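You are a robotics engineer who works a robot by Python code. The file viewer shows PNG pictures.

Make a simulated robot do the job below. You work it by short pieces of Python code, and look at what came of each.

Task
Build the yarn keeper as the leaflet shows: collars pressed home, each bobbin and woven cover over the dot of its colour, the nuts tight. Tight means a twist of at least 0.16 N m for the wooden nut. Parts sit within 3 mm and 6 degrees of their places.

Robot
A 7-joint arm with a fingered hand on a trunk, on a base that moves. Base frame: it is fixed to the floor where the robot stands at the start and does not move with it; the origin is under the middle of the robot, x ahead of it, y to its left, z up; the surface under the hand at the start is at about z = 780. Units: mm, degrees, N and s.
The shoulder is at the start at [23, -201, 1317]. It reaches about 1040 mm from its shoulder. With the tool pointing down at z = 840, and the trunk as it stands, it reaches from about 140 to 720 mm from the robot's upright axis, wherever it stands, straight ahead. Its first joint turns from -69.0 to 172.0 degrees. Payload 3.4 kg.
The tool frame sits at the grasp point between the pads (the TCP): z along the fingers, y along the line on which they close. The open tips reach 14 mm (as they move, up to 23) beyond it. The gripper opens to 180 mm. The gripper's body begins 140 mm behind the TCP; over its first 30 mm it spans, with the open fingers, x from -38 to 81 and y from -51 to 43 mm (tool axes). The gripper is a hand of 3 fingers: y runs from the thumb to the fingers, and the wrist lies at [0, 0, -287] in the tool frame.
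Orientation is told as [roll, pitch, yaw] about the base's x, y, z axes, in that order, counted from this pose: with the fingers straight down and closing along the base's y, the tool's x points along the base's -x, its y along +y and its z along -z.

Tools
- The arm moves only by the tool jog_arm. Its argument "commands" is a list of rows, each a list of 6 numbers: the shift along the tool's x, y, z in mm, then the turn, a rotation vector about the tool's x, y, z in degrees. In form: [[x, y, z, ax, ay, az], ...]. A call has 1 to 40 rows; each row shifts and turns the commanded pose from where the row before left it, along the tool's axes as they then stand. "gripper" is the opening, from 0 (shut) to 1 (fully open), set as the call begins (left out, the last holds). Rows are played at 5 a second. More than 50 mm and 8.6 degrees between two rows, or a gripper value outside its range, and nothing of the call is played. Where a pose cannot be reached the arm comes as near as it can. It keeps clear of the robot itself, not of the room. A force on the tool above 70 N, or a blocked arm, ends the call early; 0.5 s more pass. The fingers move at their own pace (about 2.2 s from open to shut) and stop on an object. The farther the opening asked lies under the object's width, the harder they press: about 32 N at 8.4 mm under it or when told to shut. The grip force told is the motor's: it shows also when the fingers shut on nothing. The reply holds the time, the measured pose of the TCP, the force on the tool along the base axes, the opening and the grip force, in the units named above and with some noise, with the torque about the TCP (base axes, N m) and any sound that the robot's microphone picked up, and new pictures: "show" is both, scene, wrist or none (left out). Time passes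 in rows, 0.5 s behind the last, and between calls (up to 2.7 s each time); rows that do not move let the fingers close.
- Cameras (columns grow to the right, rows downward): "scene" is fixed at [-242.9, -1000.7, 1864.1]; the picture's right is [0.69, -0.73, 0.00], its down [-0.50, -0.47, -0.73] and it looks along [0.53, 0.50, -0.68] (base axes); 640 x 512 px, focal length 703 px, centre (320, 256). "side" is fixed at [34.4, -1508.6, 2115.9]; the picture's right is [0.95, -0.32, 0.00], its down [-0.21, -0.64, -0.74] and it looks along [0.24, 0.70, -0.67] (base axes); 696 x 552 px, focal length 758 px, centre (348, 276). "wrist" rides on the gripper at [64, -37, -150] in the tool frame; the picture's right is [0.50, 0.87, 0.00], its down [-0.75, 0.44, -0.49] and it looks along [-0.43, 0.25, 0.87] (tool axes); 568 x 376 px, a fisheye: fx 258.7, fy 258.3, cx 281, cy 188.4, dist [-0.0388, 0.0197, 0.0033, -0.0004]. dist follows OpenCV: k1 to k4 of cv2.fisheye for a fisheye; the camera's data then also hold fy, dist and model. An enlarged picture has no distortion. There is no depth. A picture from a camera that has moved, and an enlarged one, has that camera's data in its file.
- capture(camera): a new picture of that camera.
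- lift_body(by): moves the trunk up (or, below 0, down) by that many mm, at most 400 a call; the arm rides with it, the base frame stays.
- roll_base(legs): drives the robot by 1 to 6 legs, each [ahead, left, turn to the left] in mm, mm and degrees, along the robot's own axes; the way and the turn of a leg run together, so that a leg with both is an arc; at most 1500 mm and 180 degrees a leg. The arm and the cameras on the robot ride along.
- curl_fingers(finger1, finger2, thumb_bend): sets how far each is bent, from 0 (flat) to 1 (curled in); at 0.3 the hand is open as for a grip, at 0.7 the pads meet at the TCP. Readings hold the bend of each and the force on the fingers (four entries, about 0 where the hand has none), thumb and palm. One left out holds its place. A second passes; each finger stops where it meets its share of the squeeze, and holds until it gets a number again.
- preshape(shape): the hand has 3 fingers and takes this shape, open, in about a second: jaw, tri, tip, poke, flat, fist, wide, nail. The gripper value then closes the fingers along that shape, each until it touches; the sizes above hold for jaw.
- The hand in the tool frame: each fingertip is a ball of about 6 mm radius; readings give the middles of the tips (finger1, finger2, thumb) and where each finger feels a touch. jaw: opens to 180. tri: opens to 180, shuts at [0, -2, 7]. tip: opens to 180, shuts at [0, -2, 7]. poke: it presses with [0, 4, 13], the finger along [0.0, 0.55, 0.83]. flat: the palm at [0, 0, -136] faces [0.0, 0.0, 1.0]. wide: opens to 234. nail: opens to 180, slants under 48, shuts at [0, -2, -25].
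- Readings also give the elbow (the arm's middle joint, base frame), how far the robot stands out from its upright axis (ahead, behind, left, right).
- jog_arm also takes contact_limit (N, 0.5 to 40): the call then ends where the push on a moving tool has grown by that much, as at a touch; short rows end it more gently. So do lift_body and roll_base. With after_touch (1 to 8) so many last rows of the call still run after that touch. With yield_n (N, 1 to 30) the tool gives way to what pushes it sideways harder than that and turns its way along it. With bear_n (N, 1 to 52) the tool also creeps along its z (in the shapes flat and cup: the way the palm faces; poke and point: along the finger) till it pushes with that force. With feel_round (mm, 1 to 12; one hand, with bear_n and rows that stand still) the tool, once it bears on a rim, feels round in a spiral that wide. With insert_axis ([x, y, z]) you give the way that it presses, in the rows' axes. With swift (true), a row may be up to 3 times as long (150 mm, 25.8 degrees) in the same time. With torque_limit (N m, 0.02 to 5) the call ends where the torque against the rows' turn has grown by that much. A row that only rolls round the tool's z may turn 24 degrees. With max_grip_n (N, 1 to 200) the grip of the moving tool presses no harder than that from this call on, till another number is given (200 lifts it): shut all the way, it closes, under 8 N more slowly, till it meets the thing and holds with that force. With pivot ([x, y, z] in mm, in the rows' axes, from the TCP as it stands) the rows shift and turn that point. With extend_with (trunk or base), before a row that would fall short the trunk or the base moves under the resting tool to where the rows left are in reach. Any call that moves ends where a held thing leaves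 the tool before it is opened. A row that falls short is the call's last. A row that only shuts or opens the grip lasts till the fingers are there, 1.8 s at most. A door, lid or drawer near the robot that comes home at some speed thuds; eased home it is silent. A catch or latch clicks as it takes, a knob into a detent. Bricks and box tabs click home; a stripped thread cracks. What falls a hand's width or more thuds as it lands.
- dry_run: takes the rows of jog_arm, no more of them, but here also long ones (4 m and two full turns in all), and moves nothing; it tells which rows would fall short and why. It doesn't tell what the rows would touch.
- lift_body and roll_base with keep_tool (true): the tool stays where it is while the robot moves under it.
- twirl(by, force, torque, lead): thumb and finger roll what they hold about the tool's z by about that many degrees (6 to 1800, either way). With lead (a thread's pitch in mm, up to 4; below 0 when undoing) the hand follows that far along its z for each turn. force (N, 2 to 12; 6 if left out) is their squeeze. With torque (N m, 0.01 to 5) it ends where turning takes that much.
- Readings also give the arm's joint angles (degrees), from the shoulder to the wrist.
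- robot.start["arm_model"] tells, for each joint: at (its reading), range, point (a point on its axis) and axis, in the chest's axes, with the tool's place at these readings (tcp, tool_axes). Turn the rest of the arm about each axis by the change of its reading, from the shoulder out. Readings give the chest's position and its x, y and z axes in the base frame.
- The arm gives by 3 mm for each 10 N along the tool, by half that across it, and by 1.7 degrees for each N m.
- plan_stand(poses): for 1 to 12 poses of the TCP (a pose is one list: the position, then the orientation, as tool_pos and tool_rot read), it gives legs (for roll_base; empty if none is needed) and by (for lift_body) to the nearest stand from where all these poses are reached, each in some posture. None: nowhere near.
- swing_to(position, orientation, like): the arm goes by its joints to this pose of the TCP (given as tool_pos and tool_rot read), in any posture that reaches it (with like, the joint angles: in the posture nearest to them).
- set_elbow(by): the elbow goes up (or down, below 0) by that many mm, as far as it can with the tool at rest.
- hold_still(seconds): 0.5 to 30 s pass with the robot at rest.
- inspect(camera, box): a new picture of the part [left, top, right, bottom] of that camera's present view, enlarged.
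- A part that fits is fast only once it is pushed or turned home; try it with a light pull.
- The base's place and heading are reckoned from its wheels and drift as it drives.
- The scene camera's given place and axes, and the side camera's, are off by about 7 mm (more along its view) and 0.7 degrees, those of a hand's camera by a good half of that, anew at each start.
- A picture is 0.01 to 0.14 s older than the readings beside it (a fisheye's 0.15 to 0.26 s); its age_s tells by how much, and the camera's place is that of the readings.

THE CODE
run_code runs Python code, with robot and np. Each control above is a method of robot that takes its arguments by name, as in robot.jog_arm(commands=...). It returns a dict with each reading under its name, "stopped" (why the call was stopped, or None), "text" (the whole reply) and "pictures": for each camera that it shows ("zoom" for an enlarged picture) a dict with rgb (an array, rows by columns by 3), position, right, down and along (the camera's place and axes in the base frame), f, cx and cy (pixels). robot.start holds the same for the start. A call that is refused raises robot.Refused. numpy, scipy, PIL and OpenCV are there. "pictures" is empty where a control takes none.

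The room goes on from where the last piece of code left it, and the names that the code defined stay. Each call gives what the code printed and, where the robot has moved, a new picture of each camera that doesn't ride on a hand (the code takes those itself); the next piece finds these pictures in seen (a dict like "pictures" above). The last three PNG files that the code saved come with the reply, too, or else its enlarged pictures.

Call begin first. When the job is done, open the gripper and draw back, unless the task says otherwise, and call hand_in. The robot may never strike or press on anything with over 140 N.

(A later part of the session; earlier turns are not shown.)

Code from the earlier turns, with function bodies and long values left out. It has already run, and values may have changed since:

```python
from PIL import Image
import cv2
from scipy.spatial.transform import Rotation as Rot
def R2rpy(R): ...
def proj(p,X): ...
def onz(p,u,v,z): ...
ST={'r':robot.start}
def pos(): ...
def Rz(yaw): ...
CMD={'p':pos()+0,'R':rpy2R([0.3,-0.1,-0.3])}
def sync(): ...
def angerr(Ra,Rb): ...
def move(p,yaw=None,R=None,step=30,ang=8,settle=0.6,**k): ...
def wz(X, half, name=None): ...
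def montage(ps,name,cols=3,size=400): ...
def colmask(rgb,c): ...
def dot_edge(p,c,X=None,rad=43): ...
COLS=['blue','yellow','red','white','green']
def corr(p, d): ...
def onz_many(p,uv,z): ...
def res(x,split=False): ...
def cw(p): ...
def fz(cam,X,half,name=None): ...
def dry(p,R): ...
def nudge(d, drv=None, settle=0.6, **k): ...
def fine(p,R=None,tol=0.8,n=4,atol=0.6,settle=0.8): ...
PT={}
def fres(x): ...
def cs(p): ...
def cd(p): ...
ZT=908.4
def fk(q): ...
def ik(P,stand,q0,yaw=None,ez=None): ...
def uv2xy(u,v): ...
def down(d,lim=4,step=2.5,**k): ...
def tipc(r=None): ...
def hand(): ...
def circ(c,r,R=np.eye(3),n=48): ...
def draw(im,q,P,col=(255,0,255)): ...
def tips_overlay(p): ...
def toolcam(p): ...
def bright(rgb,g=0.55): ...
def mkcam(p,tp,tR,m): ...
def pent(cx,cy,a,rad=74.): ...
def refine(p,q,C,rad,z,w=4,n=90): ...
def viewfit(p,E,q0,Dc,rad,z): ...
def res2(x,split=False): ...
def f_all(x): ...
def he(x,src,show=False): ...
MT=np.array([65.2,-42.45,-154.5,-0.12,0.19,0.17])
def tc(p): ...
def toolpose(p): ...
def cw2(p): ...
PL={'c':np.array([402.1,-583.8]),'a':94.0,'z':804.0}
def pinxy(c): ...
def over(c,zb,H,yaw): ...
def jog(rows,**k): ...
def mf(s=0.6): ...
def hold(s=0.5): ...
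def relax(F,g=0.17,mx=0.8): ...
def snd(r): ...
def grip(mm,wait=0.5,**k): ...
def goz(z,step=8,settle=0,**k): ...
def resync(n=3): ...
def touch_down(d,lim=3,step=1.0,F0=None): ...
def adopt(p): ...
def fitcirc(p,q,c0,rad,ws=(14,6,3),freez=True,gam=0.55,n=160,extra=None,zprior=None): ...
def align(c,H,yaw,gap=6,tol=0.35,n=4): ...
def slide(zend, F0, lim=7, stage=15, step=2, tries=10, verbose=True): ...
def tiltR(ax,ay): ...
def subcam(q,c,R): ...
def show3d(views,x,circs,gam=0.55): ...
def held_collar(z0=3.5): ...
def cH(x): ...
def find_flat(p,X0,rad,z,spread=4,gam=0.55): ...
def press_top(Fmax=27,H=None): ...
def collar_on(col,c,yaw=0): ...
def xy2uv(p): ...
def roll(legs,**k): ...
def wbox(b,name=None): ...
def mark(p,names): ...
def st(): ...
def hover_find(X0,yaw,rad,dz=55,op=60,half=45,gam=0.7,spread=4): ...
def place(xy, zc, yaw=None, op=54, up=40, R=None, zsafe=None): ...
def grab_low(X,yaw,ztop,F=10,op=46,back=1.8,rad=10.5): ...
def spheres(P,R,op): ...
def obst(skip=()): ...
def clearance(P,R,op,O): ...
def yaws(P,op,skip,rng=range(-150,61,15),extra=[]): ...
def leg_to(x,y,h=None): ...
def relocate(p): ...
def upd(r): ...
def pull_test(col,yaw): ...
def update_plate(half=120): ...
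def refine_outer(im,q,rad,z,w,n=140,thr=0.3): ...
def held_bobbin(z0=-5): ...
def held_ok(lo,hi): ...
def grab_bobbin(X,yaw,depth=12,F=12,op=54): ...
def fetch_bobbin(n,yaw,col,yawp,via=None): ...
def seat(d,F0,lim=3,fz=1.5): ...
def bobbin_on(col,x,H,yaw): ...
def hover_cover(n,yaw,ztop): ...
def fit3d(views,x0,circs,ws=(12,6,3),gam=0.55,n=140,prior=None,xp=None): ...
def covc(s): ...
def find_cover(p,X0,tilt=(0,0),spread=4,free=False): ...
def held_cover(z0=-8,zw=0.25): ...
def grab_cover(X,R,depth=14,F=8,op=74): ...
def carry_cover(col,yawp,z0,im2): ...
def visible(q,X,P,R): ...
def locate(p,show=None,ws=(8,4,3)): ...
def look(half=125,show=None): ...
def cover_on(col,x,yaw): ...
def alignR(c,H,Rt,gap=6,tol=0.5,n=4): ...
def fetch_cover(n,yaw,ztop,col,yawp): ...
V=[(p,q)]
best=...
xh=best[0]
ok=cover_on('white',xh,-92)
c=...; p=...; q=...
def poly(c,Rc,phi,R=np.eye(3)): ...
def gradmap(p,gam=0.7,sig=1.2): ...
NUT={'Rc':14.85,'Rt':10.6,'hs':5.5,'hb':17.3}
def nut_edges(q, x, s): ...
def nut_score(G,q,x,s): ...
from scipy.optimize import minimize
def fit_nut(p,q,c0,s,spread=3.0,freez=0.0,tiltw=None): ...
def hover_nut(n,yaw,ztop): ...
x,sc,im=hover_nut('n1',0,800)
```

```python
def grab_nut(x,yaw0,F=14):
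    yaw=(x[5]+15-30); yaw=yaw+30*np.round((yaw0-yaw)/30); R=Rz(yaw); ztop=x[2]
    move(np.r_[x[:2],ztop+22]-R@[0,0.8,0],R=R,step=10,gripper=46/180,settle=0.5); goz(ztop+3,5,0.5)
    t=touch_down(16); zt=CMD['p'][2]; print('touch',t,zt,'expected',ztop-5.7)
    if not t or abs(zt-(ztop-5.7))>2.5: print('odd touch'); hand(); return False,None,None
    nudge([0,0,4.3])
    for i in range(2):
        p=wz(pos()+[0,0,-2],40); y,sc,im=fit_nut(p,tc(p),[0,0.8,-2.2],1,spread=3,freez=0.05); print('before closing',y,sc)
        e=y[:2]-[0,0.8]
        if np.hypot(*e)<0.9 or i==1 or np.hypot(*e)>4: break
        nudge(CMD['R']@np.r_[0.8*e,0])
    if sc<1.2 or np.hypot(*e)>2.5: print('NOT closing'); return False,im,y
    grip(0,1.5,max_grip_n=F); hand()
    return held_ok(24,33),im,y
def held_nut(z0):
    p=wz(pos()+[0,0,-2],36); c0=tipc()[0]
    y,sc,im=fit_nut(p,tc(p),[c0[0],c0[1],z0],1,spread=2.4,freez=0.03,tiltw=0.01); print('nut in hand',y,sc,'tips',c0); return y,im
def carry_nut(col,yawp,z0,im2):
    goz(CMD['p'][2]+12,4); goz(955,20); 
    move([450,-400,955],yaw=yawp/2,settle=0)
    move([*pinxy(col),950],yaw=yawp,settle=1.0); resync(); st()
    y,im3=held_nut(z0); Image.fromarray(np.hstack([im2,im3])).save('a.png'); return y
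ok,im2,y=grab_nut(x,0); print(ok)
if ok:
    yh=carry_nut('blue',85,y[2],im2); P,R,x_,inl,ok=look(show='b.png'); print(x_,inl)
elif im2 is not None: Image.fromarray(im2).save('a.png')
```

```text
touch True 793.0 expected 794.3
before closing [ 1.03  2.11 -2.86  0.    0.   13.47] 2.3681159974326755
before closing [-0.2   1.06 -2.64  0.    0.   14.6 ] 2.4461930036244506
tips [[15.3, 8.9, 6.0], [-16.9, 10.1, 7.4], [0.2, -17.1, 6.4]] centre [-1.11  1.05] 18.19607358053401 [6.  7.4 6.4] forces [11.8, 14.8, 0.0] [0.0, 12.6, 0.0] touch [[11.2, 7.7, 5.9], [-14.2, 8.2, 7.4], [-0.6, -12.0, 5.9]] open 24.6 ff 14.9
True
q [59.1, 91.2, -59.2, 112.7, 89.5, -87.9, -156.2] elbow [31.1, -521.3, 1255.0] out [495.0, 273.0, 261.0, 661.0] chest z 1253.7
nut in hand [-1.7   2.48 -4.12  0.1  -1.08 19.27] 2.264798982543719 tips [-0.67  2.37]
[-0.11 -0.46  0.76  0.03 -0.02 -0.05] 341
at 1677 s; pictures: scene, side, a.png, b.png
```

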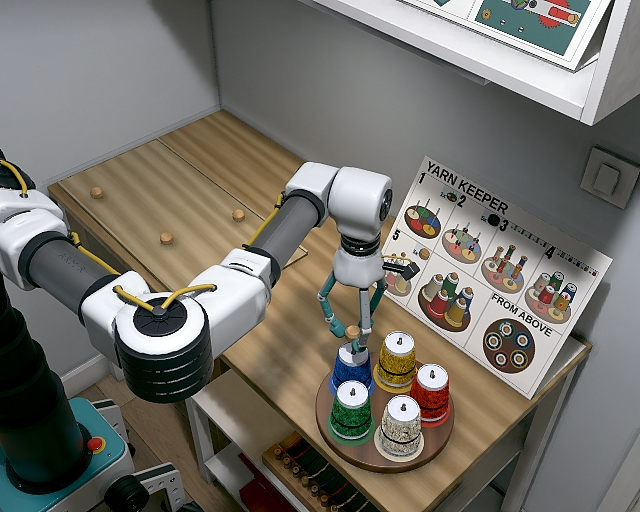

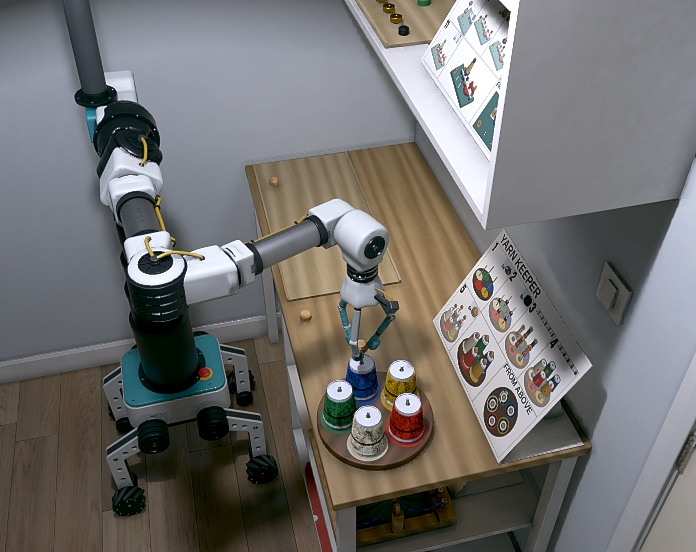

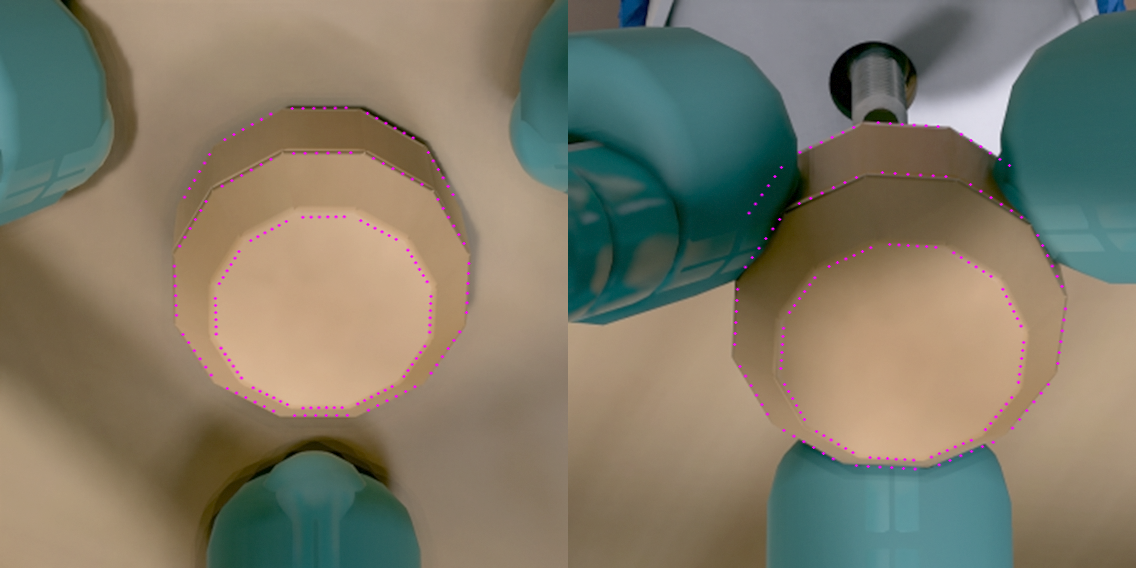

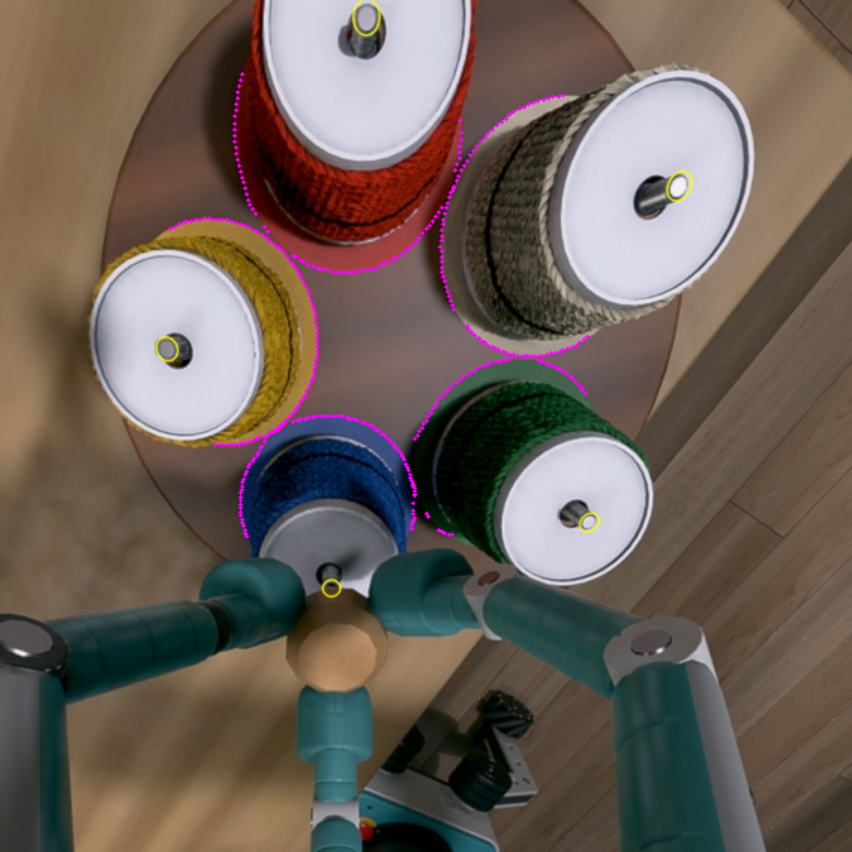

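```python
def nutH(y): return y[:3]+tiltR(*(0.5*y[3:5]))@[0,0,20.3]
H=nutH(yh); print(H)
ok=alignR('blue',H,Rz(85),gap=4,tol=0.35,n=5); print(ok)
F0=mf(1.0); T0=np.mean([hold(0.5)['wrist_torque'] for i in range(4)],0); print(F0,T0)
t=seat(14,F0,lim=3,fz=1.5); F=mf()-F0; print(t,CMD['p'],pos(),'nut foot below pin top',ZT-(CMD['p'][2]-H[2]),F); hand()
a=fz('scene',np.r_[pinxy('blue'),905],22); b=fz('side',np.r_[pinxy('blue'),905],20); c=wz(pos()+[0,0,-10],45)
montage([a['rgb'][:,64:576],b['rgb'][:,72:624],bright(c['rgb'],0.7)],'a.png',size=450)
```

```text
[-1.89  2.47 16.18]
 align err [-1.76  1.54 23.44] ang 0.24 x [-0.12 -0.46  0.76] 345
 align err [-0.69 -0.96 -0.14] ang 0.23 x [-0.21 -0.74  0.76] 341
 align err [ 0.33 -0.79 -0.79] ang 0.24 x [-0.65  0.68  0.36] 337
 align err [-0.02  0.05 -0.14] ang 0.24 x [ 0.37 -0.81  1.25] 342
True
[ 0.26 -0.28  0.01] [-0.01  0.01  0.  ]
True [ 401.61 -511.61  914.43] [ 400.5 -509.7  916.2] nut foot below pin top 10.145330277181984 [ 0.37 -0.06  3.01]
tips [[14.4, 10.0, 5.6], [-17.1, 10.0, 7.3], [-0.2, -16.0, 5.4]] centre [-1.35  1.74] 17.78222497327036 [5.6 7.3 5.4] forces [13.0, 15.9, 0.1] [0.0, 11.4, 0.1] touch [[11.6, 9.4, 5.8], [-14.2, 8.7, 6.4], [0.0, -12.9, 5.9]] open 25.4 ff 13.8
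at 1689 s; pictures: scene, side, a.png
```

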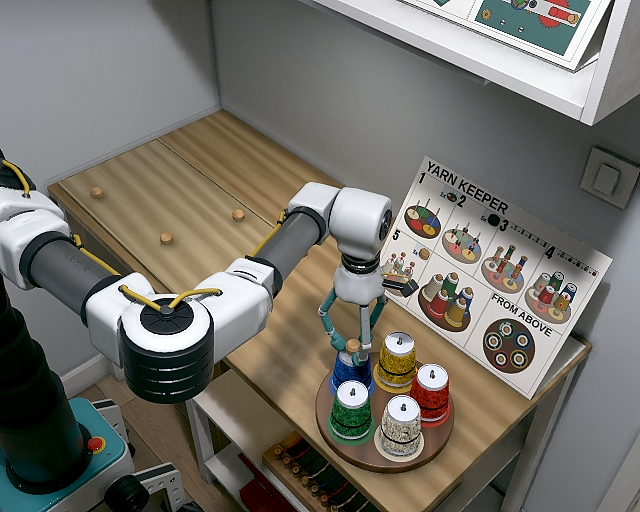

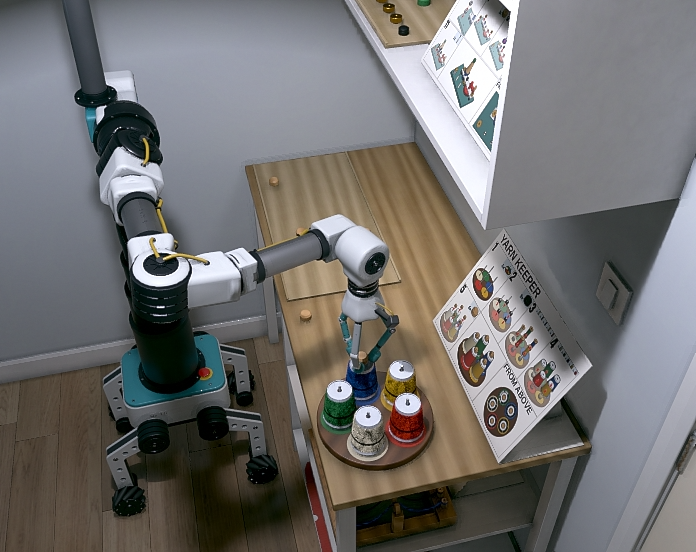

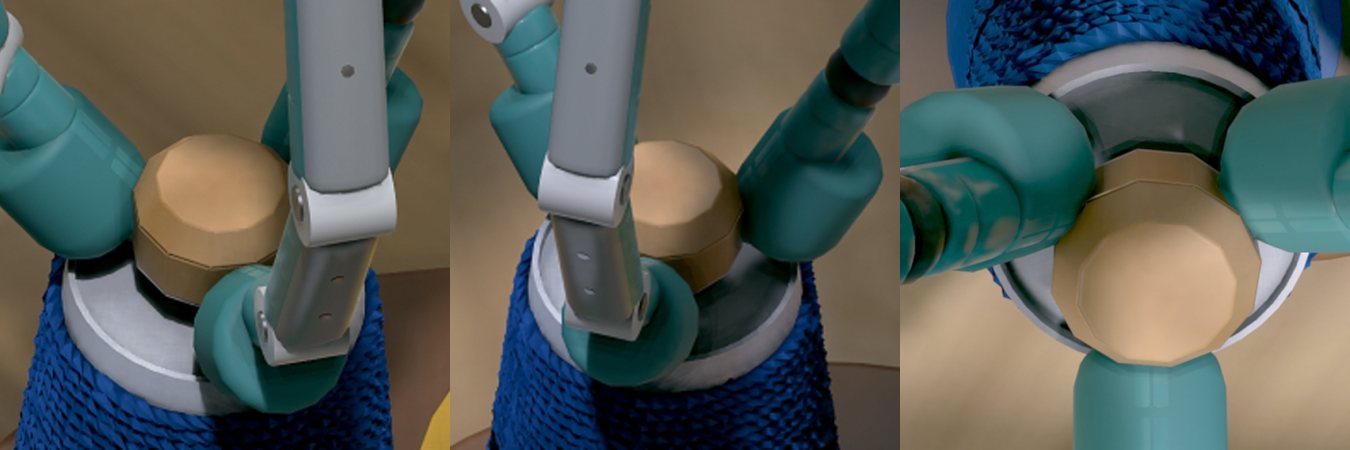

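```python
def meanFT(n=4):
    Fs=[];Ts=[]
    for i in range(n):
        r=hold(0.5); Fs.append(r['mean force']); Ts.append(r['wrist_torque'])
    return np.mean(Fs,0),np.mean(Ts,0)
def turn(deg,H,lead=0.,step=8.,**k):
    n=int(np.ceil(abs(deg)/step)); a=deg/n; Rr=Rot.from_euler('z',a,degrees=True).as_matrix(); h=np.array([H[0],H[1],0.])
    row=list(h-Rr@h+[0,0,lead*a/360])+[0,0,a]; rows=[[float(v) for v in row]]*n
    p0=CMD['p'].copy(); Ra=CMD['R'].copy(); j0=ST['r']['tool_rot'][2]
    r=upd(robot.jog_arm(commands=rows,**k)); done=deg
    if r['stopped']:
        hold(0.5); d=(j0-ST['r']['tool_rot'][2]); done=d+360*np.round((np.sign(deg)*abs(deg)/2-d)/360)
    Rr=Rot.from_euler('z',done,degrees=True).as_matrix()
    CMD['p']=p0+Ra@(h-Rr@h+[0,0,lead*done/360]); CMD['R']=Ra@Rr
    return r,done
def nutz():
    # true height of the TCP by the dots
    p=wz([*PL['c'],804],125); P,R,x,inl=locate(p); return P,inl
grip(0,0.5,max_grip_n=8)
print(nutz())
for i in range(3):
    r,d=turn(100,H,torque_limit=0.12); F,T=meanFT(3); print(d,r['stopped'],'F',F-F0,'T',T-T0,'z',pos()[2],nutz(),'j7',ST['r']['joint angles'][6],ST['r']['opening'])
    if r['stopped']: break
    relax(F-F0)
hand()
a=fz('scene',np.r_[pinxy('blue'),905],22); c=wz(pos()+[0,0,-10],45)
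montage([a['rgb'][:,64:576],bright(c['rgb'],0.7)],'a.png',cols=2,size=450)
```

```text
(array([ 401.11, -511.67,  915.6 ]), 332)
100 None F [ 1.18 -0.33  1.73] T [ 0.01 -0.03  0.03] z 915.3 (array([ 396.69, -510.32,  915.12]), 210) j7 -56.3 25.2
100 None F [ 0.54 -1.53  3.72] T [-0.01 -0.03  0.03] z 913.8 (array([ 397.86, -506.57,  914.49]), 138) j7 44.7 24.6
100 None F [-1.21  1.08  2.82] T [-0.    0.02  0.03] z 914.7 (array([ 401.99, -509.31,  914.58]), 220) j7 144.4 24.9
tips [[15.5, 9.0, 7.2], [-16.7, 11.1, 6.3], [0.0, -16.0, 5.7]] centre [-1.12  2.  ] 18.037510374374982 [7.2 6.3 5.7] forces [6.8, 9.7, 0.0] [0.0, 6.3, 0.0] touch [[11.2, 8.8, 7.2], [-14.5, 7.5, 7.8], [-0.8, -12.0, 6.3]] open 24.9 ff 8.4
at 1705 s; pictures: scene, side, a.png
```

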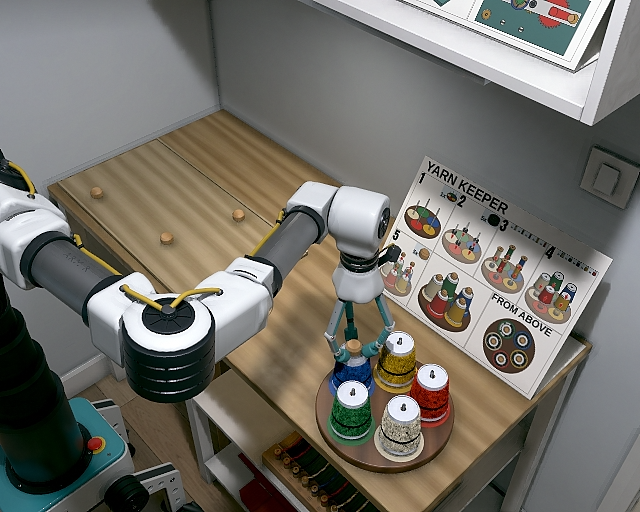

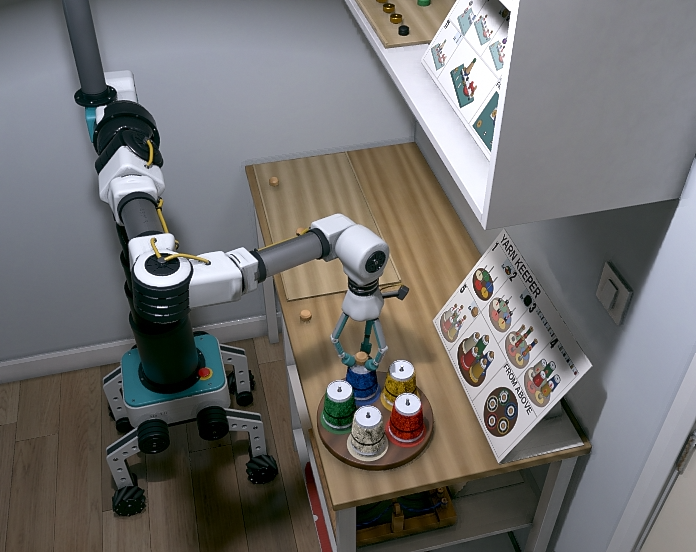

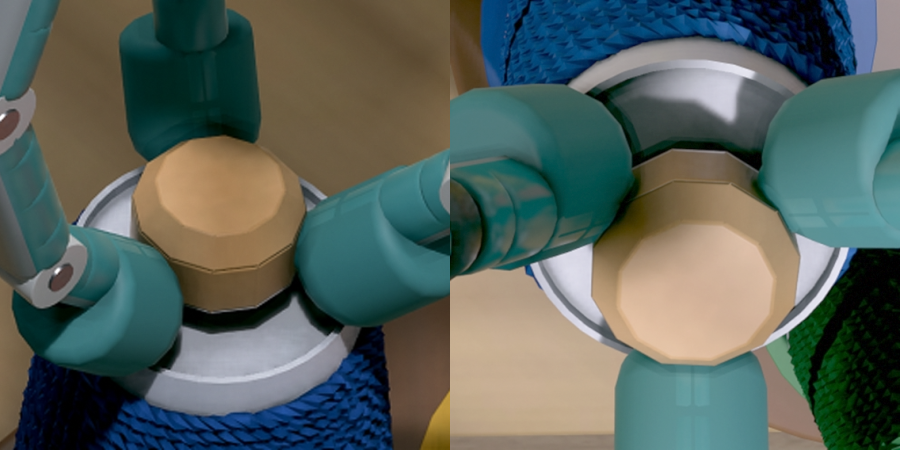

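```python
z0=CMD['p'][2]; out=[]
for i in range(8):
    nudge([0,0,0.7],settle=0); F=mf(0.5)-F0; out.append(round(float(F[2]),1))
    if F[2]<-1.8: break
print('pull',out,CMD['p'][2])
nudge([0,0,-1.2]); grip(42)
def nut_state(col,name=None):
    # the nut's top and phase in the tool frame and in the world, with the hand open over it
    p=wz([*PL['c'],804],125); P,R,x,inl=locate(p)
    if inl>50 and np.linalg.norm(x[:3])<6: CMD['p']=P.copy(); CMD['R']=R.copy()
    else: print('locate doubtful',x,inl)
    c=CMD['R'].T@(np.r_[pinxy(col),NZ.get(col,919.)]-CMD['p'])
    p=wz(np.r_[pinxy(col),NZ.get(col,919.)-5],48); q=tc(p)
    y,sc,im=fit_nut(p,q,c,1,spread=1.8,freez=0.002)
    # depth from where the line of sight meets the pin's axis
    o=np.array(q['position']); d=y[:3]-o; a=CMD['R'].T@[0,0,1.]
    M=np.eye(3)-np.outer(a,a); t=(M@(c-o))@(M@d)/((M@d)@(M@d)); y2=o+t*d
    zw=(CMD['p']+CMD['R']@y[:3])[2]; zw2=(CMD['p']+CMD['R']@y2)[2]
    print(f' {col} nut top z by size {zw:.2f} by sight {zw2:.2f}; tool',y[:3],'pin',c,'phi',round(y[5]%30,1),'score',round(sc,2),'plate x',x[:3],inl)
    if name: Image.fromarray(im).save(name)
    return y,y2,zw2,im
NZ={}
def roll_back(col,yaw):
    nudge([0,0,5],settle=0)
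    j7=ST['r']['joint angles'][6]; cur=R2rpy(CMD['R'])[2]; d=-((yaw-cur)%360)
    if j7+d<-168: d+=360
    n=int(np.ceil(abs(d)/23)); jog([[0,0,0,0,0,d/n]]*n)
    move([*pinxy(col),CMD['p'][2]],yaw=yaw,step=5,settle=0.8)
roll_back('blue',85); st(); y,y2,z,im=nut_state('blue','a.png')
```

```text
pull [2.4, 0.9, -0.7, -3.1] 917.2395348634292
q [41.5, 91.0, -46.6, 112.5, 87.8, -83.5, -156.1] elbow [33.7, -525.5, 1253.5] out [500.0, 273.0, 261.0, 661.0] chest z 1252.7
 blue nut top z by size 920.17 by sight 919.82; tool [ 0.49 -0.98  0.27] pin [ 0.22 -1.08  1.44] phi 15.6 score 2.42 plate x [ 0.18 -1.27  1.42] 338
at 1718 s; pictures: scene, side, a.png
```

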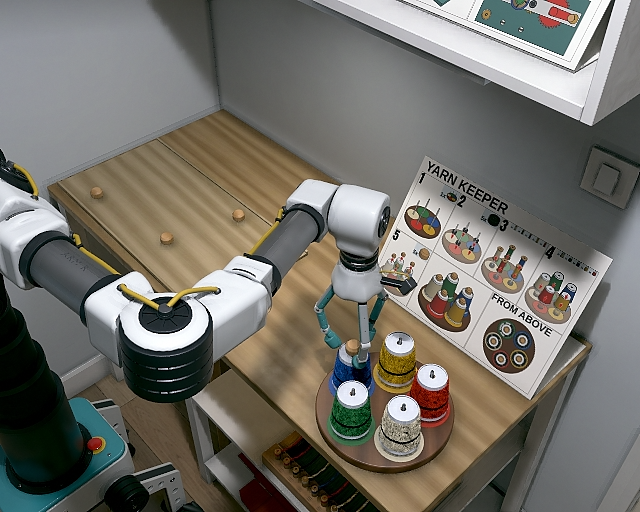

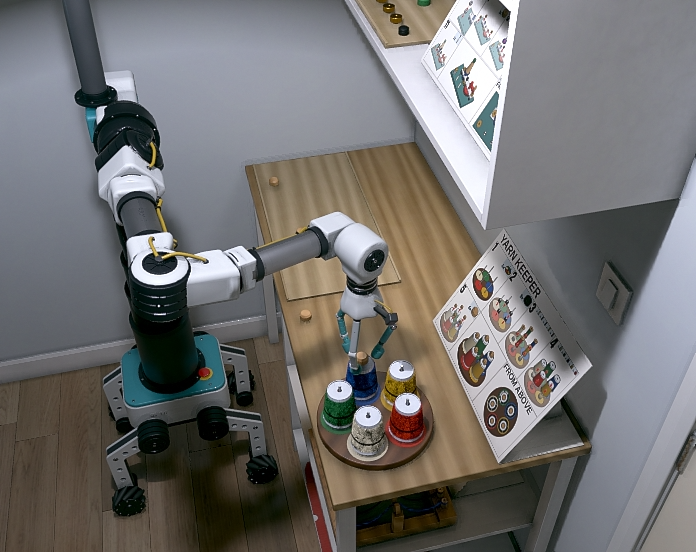

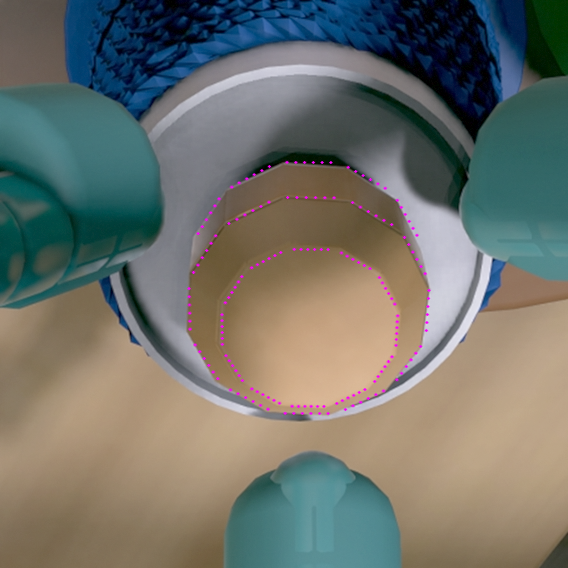

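```python
def regrip(col,y,y2,z,F=7):
    # centre on the nut, fingers on flats
    dphi=((y[5]-15+15)%30)-15   # turn about the tool's z that brings flats to the fingers
    c=0.5*(y[:3]+y2); Xn=CMD['p']+CMD['R']@c
    R=CMD['R']@Rot.from_euler('z',dphi,degrees=True).as_matrix()
    R=Rz(R2rpy(R)[2]) if angerr(R,Rz(R2rpy(R)[2]))>0.6 else R
    move([Xn[0],Xn[1],z-2.8],R=R,step=2.5,ang=6,settle=0.5)
    F0,T0=meanFT(2); grip(0,1.0,max_grip_n=F); Fn=mf(0.5)-F0; relax(Fn)
    return F0,T0,Fn
def stroke(col,y,y2,z,step=8,tl=0.1,lead=1.0):
    F0,T0,Fn=regrip(col,y,y2,z); j7=ST['r']['joint angles'][6]; total=min(318,166-j7); done=0; stopped=None
    for part in (total/2,total/2):
        r,d=turn(part,[0,0],lead=lead,step=step,torque_limit=tl); done+=d; F,T=meanFT(2)
        print('  turned',round(d),'F',F-F0,'Tz',round((T-T0)[2],3),'grip',ST['r']['finger_force'],r['stopped'] or '')
        if r['stopped'] or (T-T0)[2]>0.12: stopped=True; break
        relax(F-F0)
    return stopped,done,F0,T0
for k in range(3):
    stopped,done,F0,T0=stroke('blue',y,y2,z)
    if stopped: break
    NZ['blue']=z-1; grip(42); roll_back('blue',82); y,y2,z,im=nut_state('blue','a.png')
```

```text
turned 159 F [ 0.81 -1.12 -0.13] Tz 0.045 grip 7.2 
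  turned 159 F [-1.38  1.39 -0.12] Tz 0.045 grip 6.6 
 blue nut top z by size 918.96 by sight 918.89; tool [-0.42 -0.01  2.89] pin [-0.57 -0.18  3.03] phi 1.8 score 2.4 plate x [-0.78 -1.01  1.09] 337
  turned 159 F [ 1.88 -0.73  0.08] Tz 0.03 grip 6.6 
  turned 159 F [-1.43  1.87 -0.09] Tz 0.02 grip 6.9 
 blue nut top z by size 918.04 by sight 917.87; tool [-1.59 -0.78  3.31] pin [-1.83 -1.02  3.47] phi 14.9 score 2.52 plate x [-2.02 -2.19  0.98] 338
  turned 159 F [-0.71 -2.47  0.27] Tz 0.035 grip 7.6 
  turned 159 F [ 1.23  2.08 -0.01] Tz 0.045 grip 6.6 
 blue nut top z by size 916.91 by sight 916.96; tool [ 0.17 -0.03  3.73] pin [ 0.06 -0.25  3.77] phi 27.3 score 2.39 plate x [-2.92 -2.31  0.36] 340
at 1793 s; pictures: scene, side, a.png
```

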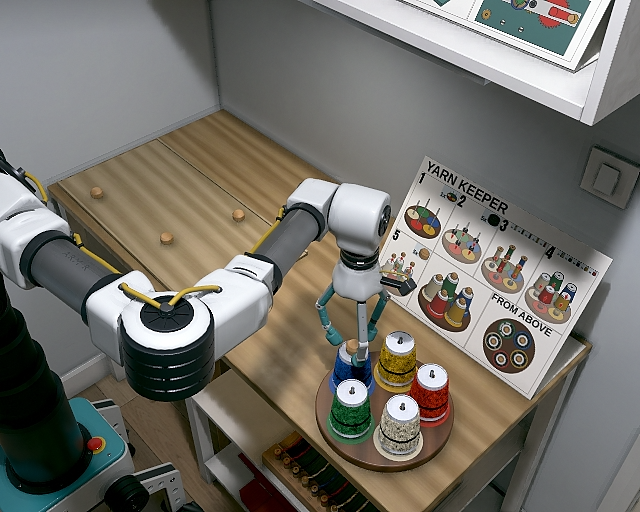

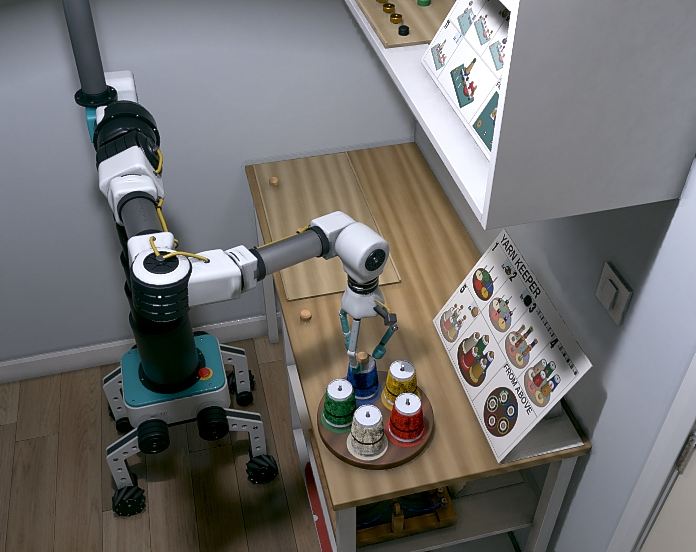

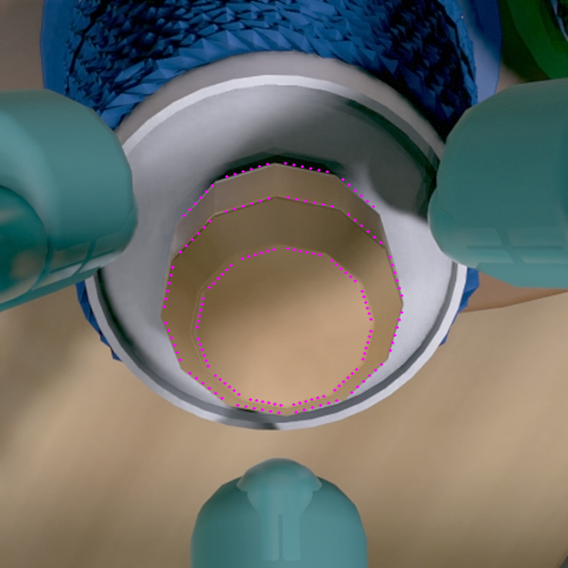

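```python
PL0={'c':PL['c'].copy(),'a':PL['a']}
def absorb(p):
    P,R,x,inl=locate(p)
    if inl>50 and np.linalg.norm(x[:3])<8:
        if np.hypot(x[0],x[1])>1.2 or abs(x[5])>0.3:
            P0,R0_=toolpose(p); Rr=Rot.from_euler('z',-x[5],degrees=True).as_matrix()
            c=Rr@(np.r_[PL['c'],PL['z']]-P)+P0; PL['c']=c[:2].copy(); PL['a']-=float(x[5])
            P,R,x,inl=locate(p)
        CMD['p']=P.copy(); CMD['R']=R.copy()
    else: print('locate doubtful',x,inl)
    return x,inl
def nut_state(col,name=None):
    x,inl=absorb(wz([*PL['c'],804],125))
    c=CMD['R'].T@(np.r_[pinxy(col),NZ.get(col,919.)]-CMD['p'])
    p=wz(np.r_[pinxy(col),NZ.get(col,919.)-5],48); q=tc(p)
    y,sc,im=fit_nut(p,q,c,1,spread=1.8,freez=0.002)
    o=np.array(q['position']); d=y[:3]-o; a=CMD['R'].T@[0,0,1.]
    M=np.eye(3)-np.outer(a,a); t=(M@(c-o))@(M@d)/((M@d)@(M@d)); y2=o+t*d
    zw=(CMD['p']+CMD['R']@y[:3])[2]; zw2=(CMD['p']+CMD['R']@y2)[2]
    v=CMD['R']@[np.cos(np.radians(y[5])),np.sin(np.radians(y[5])),0]; ph=(np.degrees(np.arctan2(v[1],v[0]))-PL['a'])%30
    print(f' {col} nut top z by size {zw:.2f} by sight {zw2:.2f}; phase on plate {ph:.1f} score {sc:.2f}; plate moved',PL['c']-PL0['c'],round(PL['a']-PL0['a'],1),inl)
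    if name: Image.fromarray(im).save(name)
    return y,y2,zw2,im
PIV={}
def piv(): return CMD['R'].T@(PIV['X']-CMD['p'])
def ease(F0,n=2):
    for i in range(n):
        F=mf(0.5)-F0
        if np.hypot(F[0],F[1])<0.8: break
        d=0.25*F[:2]; d*=min(1,0.9/np.linalg.norm(d)); nudge([*d,0],settle=0)
    return F
def regrip(col,y,y2,z,F=7,push=4):
    dphi=(y[5]%30)-15
    c=0.5*(y[:3]+y2); Xn=CMD['p']+CMD['R']@c; PIV['X']=Xn.copy()
    R=CMD['R']@Rot.from_euler('z',dphi,degrees=True).as_matrix()
    R=Rz(R2rpy(R)[2]) if angerr(R,Rz(R2rpy(R)[2]))>0.6 else R
    move([Xn[0],Xn[1],z-2.6],R=R,step=2.5,ang=6,settle=0.5)
    F0,T0=meanFT(3); grip(0,1.0,max_grip_n=F); ease(F0)
    for i in range(4):
        Fn=mf(0.5)-F0
        if Fn[2]>push-1: break
        nudge([0,0,-min(2.5,(push-Fn[2])/2.1)],settle=0)
    return F0,T0,ease(F0)
def stroke(col,y,y2,z,step=8,tl=0.1,lead=1.0,parts=3):
    F0,T0,Fn=regrip(col,y,y2,z); j7=ST['r']['joint angles'][6]; total=min(318,166-j7); done=0; stopped=None; log=[]
    for k in range(parts):
        part=total/parts
        while part>1:
            dd=min(part,step*40); r,d=turn(dd,piv(),lead=lead,step=step,torque_limit=tl); done+=d; part-=max(d,1.)
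            F,T=meanFT(2); log.append((round(float(d)),[round(float(f),1) for f in F-F0],round(float((T-T0)[2]),3),bool(r['stopped'])))
            if r['stopped'] or (T-T0)[2]>0.11:
                F,T=meanFT(4)
                if (T-T0)[2]>0.075: stopped=True; break
                if len(log)>10: stopped=True; break
        if stopped: break
        if k<parts-1: ease(F0,1)
    print('  stroke',log,'pivot',piv()[:2])
    return stopped,done,F0,T0
def release():
    F=mf(0.5); nudge([0,0,min(4,max(0,F[2]/2.1))],settle=0); grip(42)
y,y2,z,im=nut_state('blue')
for k in range(3):
    stopped,done,F0,T0=stroke('blue',y,y2,z,step=8 if z>915.6 else 4)
    if stopped: break
    NZ['blue']=z-1; release(); roll_back('blue',82); y,y2,z,im=nut_state('blue','a.png')
```

```text
blue nut top z by size 916.64 by sight 916.80; phase on plate 20.0 score 2.41; plate moved [1.72 2.24] -0.9 336
  stroke [(102, [0.8, 0.1, 3.0], 0.03, False), (102, [3.8, -1.7, 2.1], 0.045, False), (53, [2.4, -0.0, 1.3], 0.15, True)] pivot [0.62 0.19]
at 1822 s; pictures: scene, side, 2142_zoom.png, 2144_zoom.png
```

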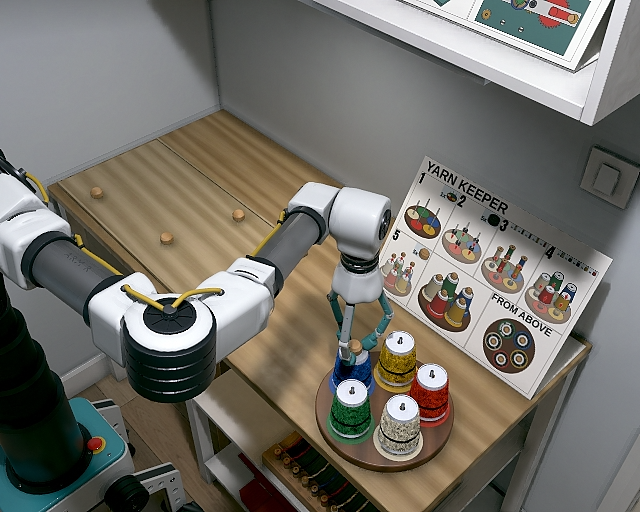

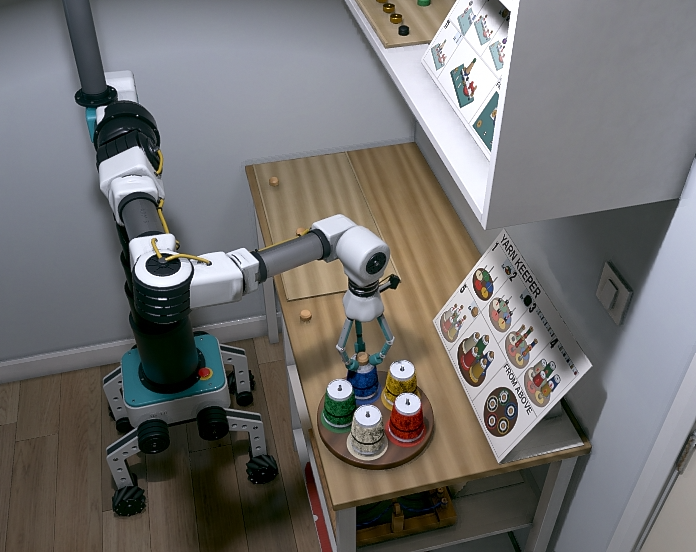

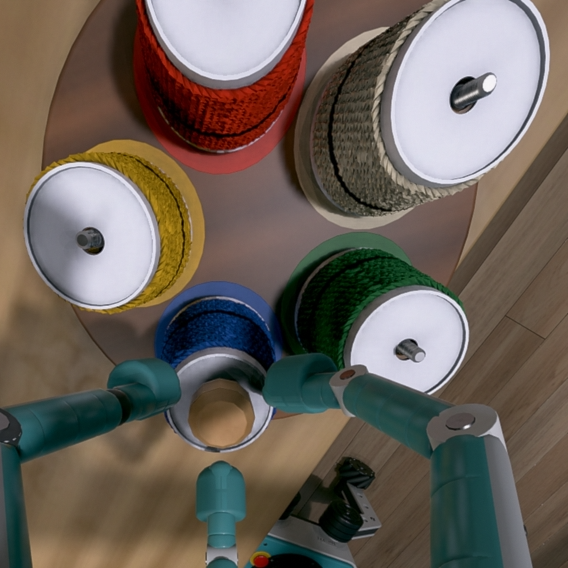

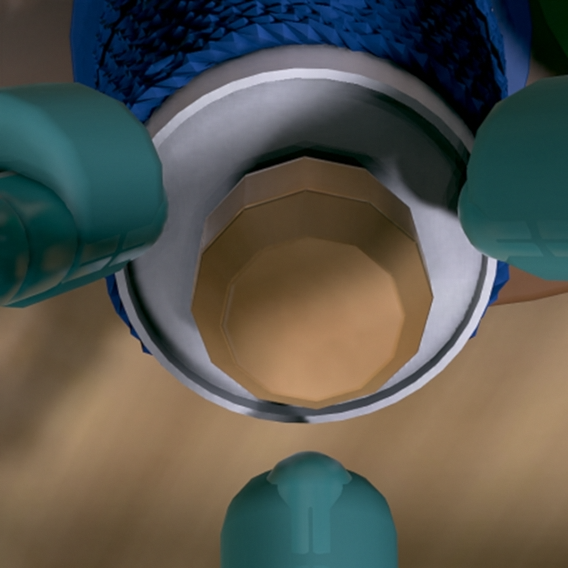

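```python
hand()
def tighten(F0,T0,target=0.23,push=8,F=16,maxdeg=60):
    grip(0,0.8,max_grip_n=F)
    for i in range(4):
        Fn=mf(0.5)-F0
        if Fn[2]>push-1: break
        nudge([0,0,-min(2.0,(push-Fn[2])/2.1)],settle=0)
    log=[]; tot=0
    while True:
        Fm,T=meanFT(6); tz=(T-T0)[2]; log.append((tot,round(float(tz),3),[round(float(f),1) for f in Fm-F0]))
        if tz>=target or tot>=maxdeg or ST['r']['joint angles'][6]>168: break
        d=1.5 if tz>target-0.06 else 2.5
        turn(d,piv(),lead=1.0,step=1.0); tot+=d
    print('  tighten',log); return tz
tz=tighten(F0,T0); hand()
a=fz('scene',np.r_[pinxy('blue'),905],22); c=wz(pos()+[0,0,-10],45)
montage([a['rgb'][:,64:576],bright(c['rgb'],0.7)],'a.png',cols=2,size=450)
```

```text
tips [[18.1, 5.9, 6.7], [-16.0, 12.4, 7.2], [-0.4, -17.5, 6.1]] centre [-0.4   1.52] 19.016969361359656 [6.7 7.2 6.1] forces [8.3, 8.7, 0.0] [0.0, 4.3, 0.0] touch [[13.0, 6.3, 7.1], [-12.8, 8.9, 7.1], [0.2, -11.7, 5.5]] open 25.9 ff 6.9
  tighten [(0, 0.232, [3.0, 0.4, 8.1])]
tips [[14.9, 5.3, 6.4], [-15.8, 10.2, 6.4], [-0.3, -16.0, 6.4]] centre [-1.53  0.95] 16.99941103560492 [6.4 6.4 6.4] forces [16.2, 19.9, 0.0] [0.1, 12.6, 0.1] touch [[12.7, 6.1, 6.0], [-14.1, 8.4, 6.9], [0.1, -11.8, 5.7]] open 26.4 ff 15.8
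at 1830 s; pictures: scene, side, a.png
```

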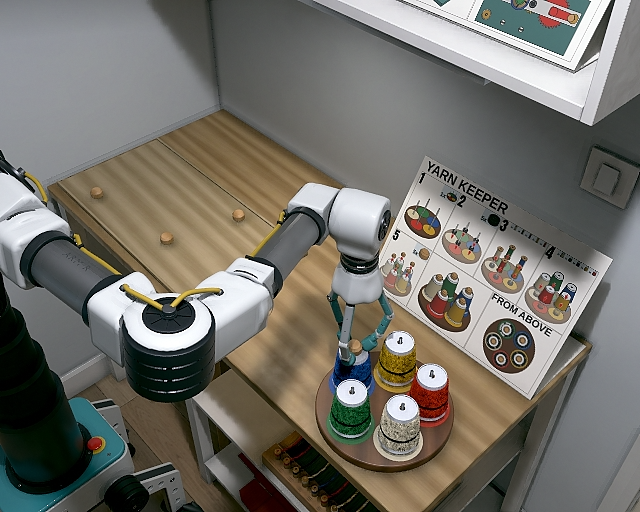

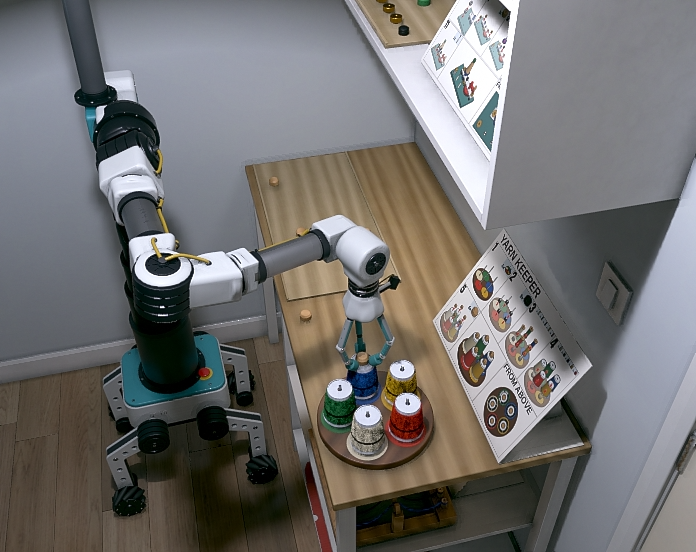

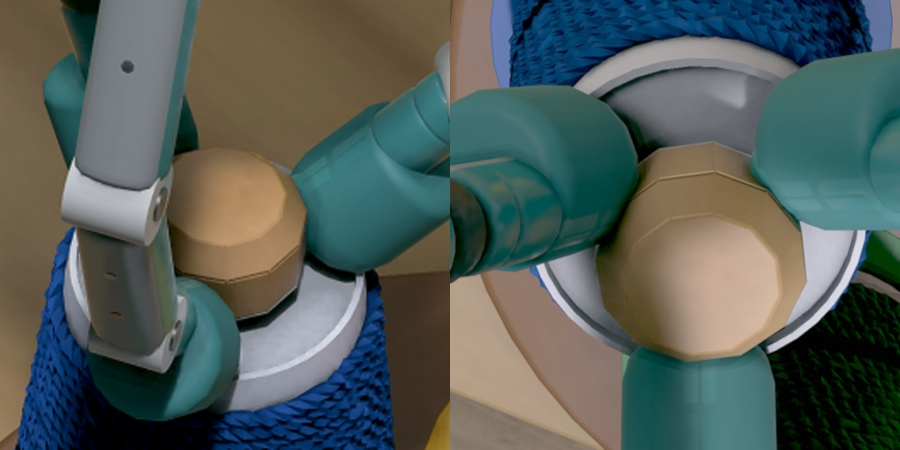

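```python
tz=tighten(F0,T0,target=0.26,maxdeg=9)
turn(-6,piv(),step=2); F,T=meanFT(4); print('unwound',F-F0,T-T0)
release(); F,T=meanFT(8); print('free',F-F0,T-T0)
NZ['blue']=916; roll_back('blue',82); y,y2,z,im=nut_state('blue','a.png')
goz(960,10); move([450,-400,960],yaw=0,settle=0.5)
a=fz('scene',np.r_[pinxy('blue'),903],20); b=fz('side',np.r_[pinxy('blue'),903],18)
montage([a['rgb'][:,64:576],b['rgb'][:,72:624]],'b.png',cols=2,size=512)
```

```text
tighten [(0, 0.237, [2.7, 0.3, 8.4]), (1.5, 0.237, [2.0, 0.8, 8.9]), (3.0, 0.23, [2.1, 0.7, 7.3]), (4.5, 0.255, [3.3, -0.4, 7.0]), (6.0, 0.282, [2.7, -0.8, 7.1])]
unwound [ 4.17 -0.82  6.84] [-0.01 -0.01  0.16]
free [-0.02  0.09  0.11] [ 0.02  0.   -0.02]
 blue nut top z by size 917.10 by sight 916.60; phase on plate 7.4 score 2.57; plate moved [0.51 2.28] -0.8 339
at 1872 s; pictures: scene, side, a.png, b.png
```

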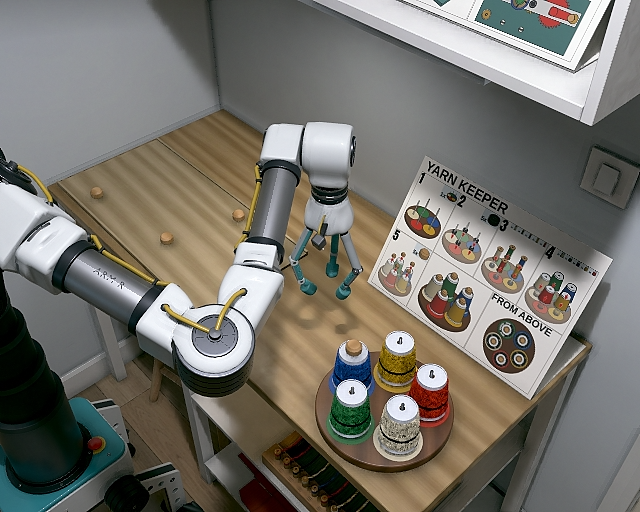

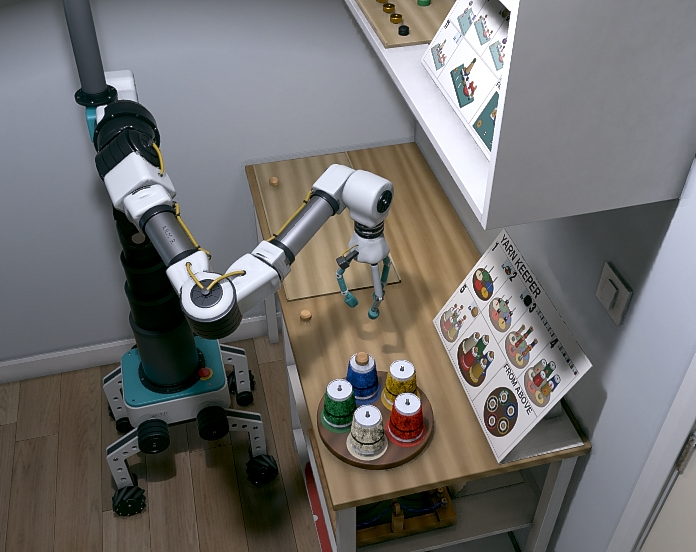

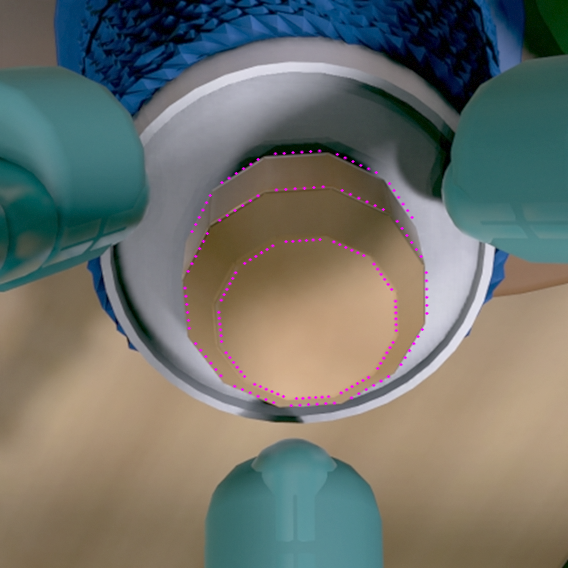

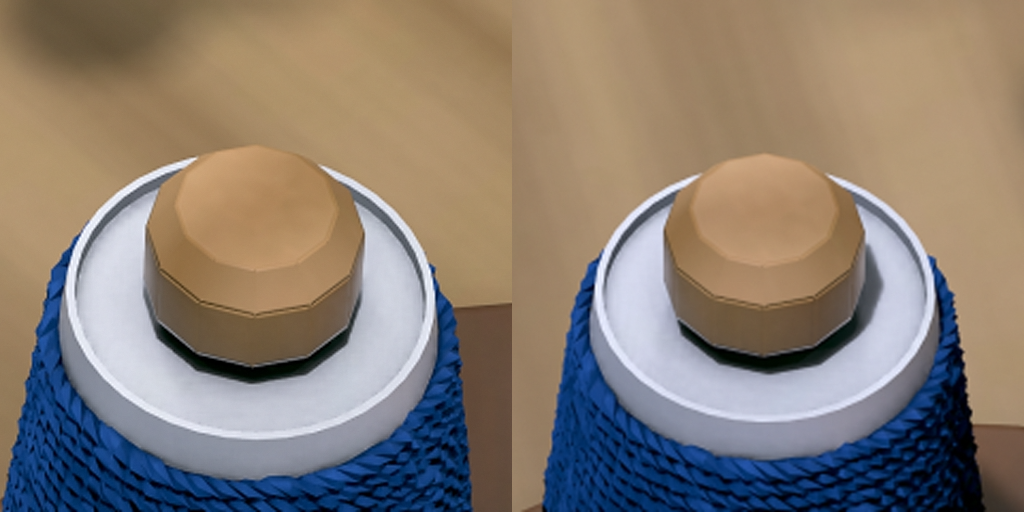

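```python
def dz_from(q,top_uv,base_uv,zbase):
    B=onz(q,*base_uv,zbase); zs_=np.arange(0,40,0.05); U=proj(q,B+np.outer(zs_,[0,0,1])); i=np.argmin(np.linalg.norm(U-top_uv,axis=1)); return zs_[i],np.linalg.norm(U[i]-top_uv)
qa,qb=cs(a),cd(b)
print('scene: nut top over cover rim',dz_from(qa,(257+64,208),(250+64,297),895.8))
s_=552/512
print('side: nut top over cover rim',dz_from(qb,((765-512)*s_+72,210*s_),((763-512)*s_+72,296*s_),895.8))
a2=fz('scene',PT['n2']-[3,0,5],16); a3=fz('scene',np.r_[pinxy('blue'),903],16)
b2=fz('side',PT['n2']-[3,0,5],14); b3=fz('side',np.r_[pinxy('blue'),903],14)
montage([bright(a2['rgb'][:,64:576],0.5),bright(a3['rgb'][:,64:576],0.5),bright(b2['rgb'][:,72:624],0.5),bright(b3['rgb'][:,72:624],0.5)],'a.png',cols=2,size=512)
```

```text
scene: nut top over cover rim (np.float64(18.900000000000002), np.float64(1.4978702388061325))
side: nut top over cover rim (np.float64(19.3), np.float64(1.1210877676117774))
at 1872 s; pictures: a.png
```

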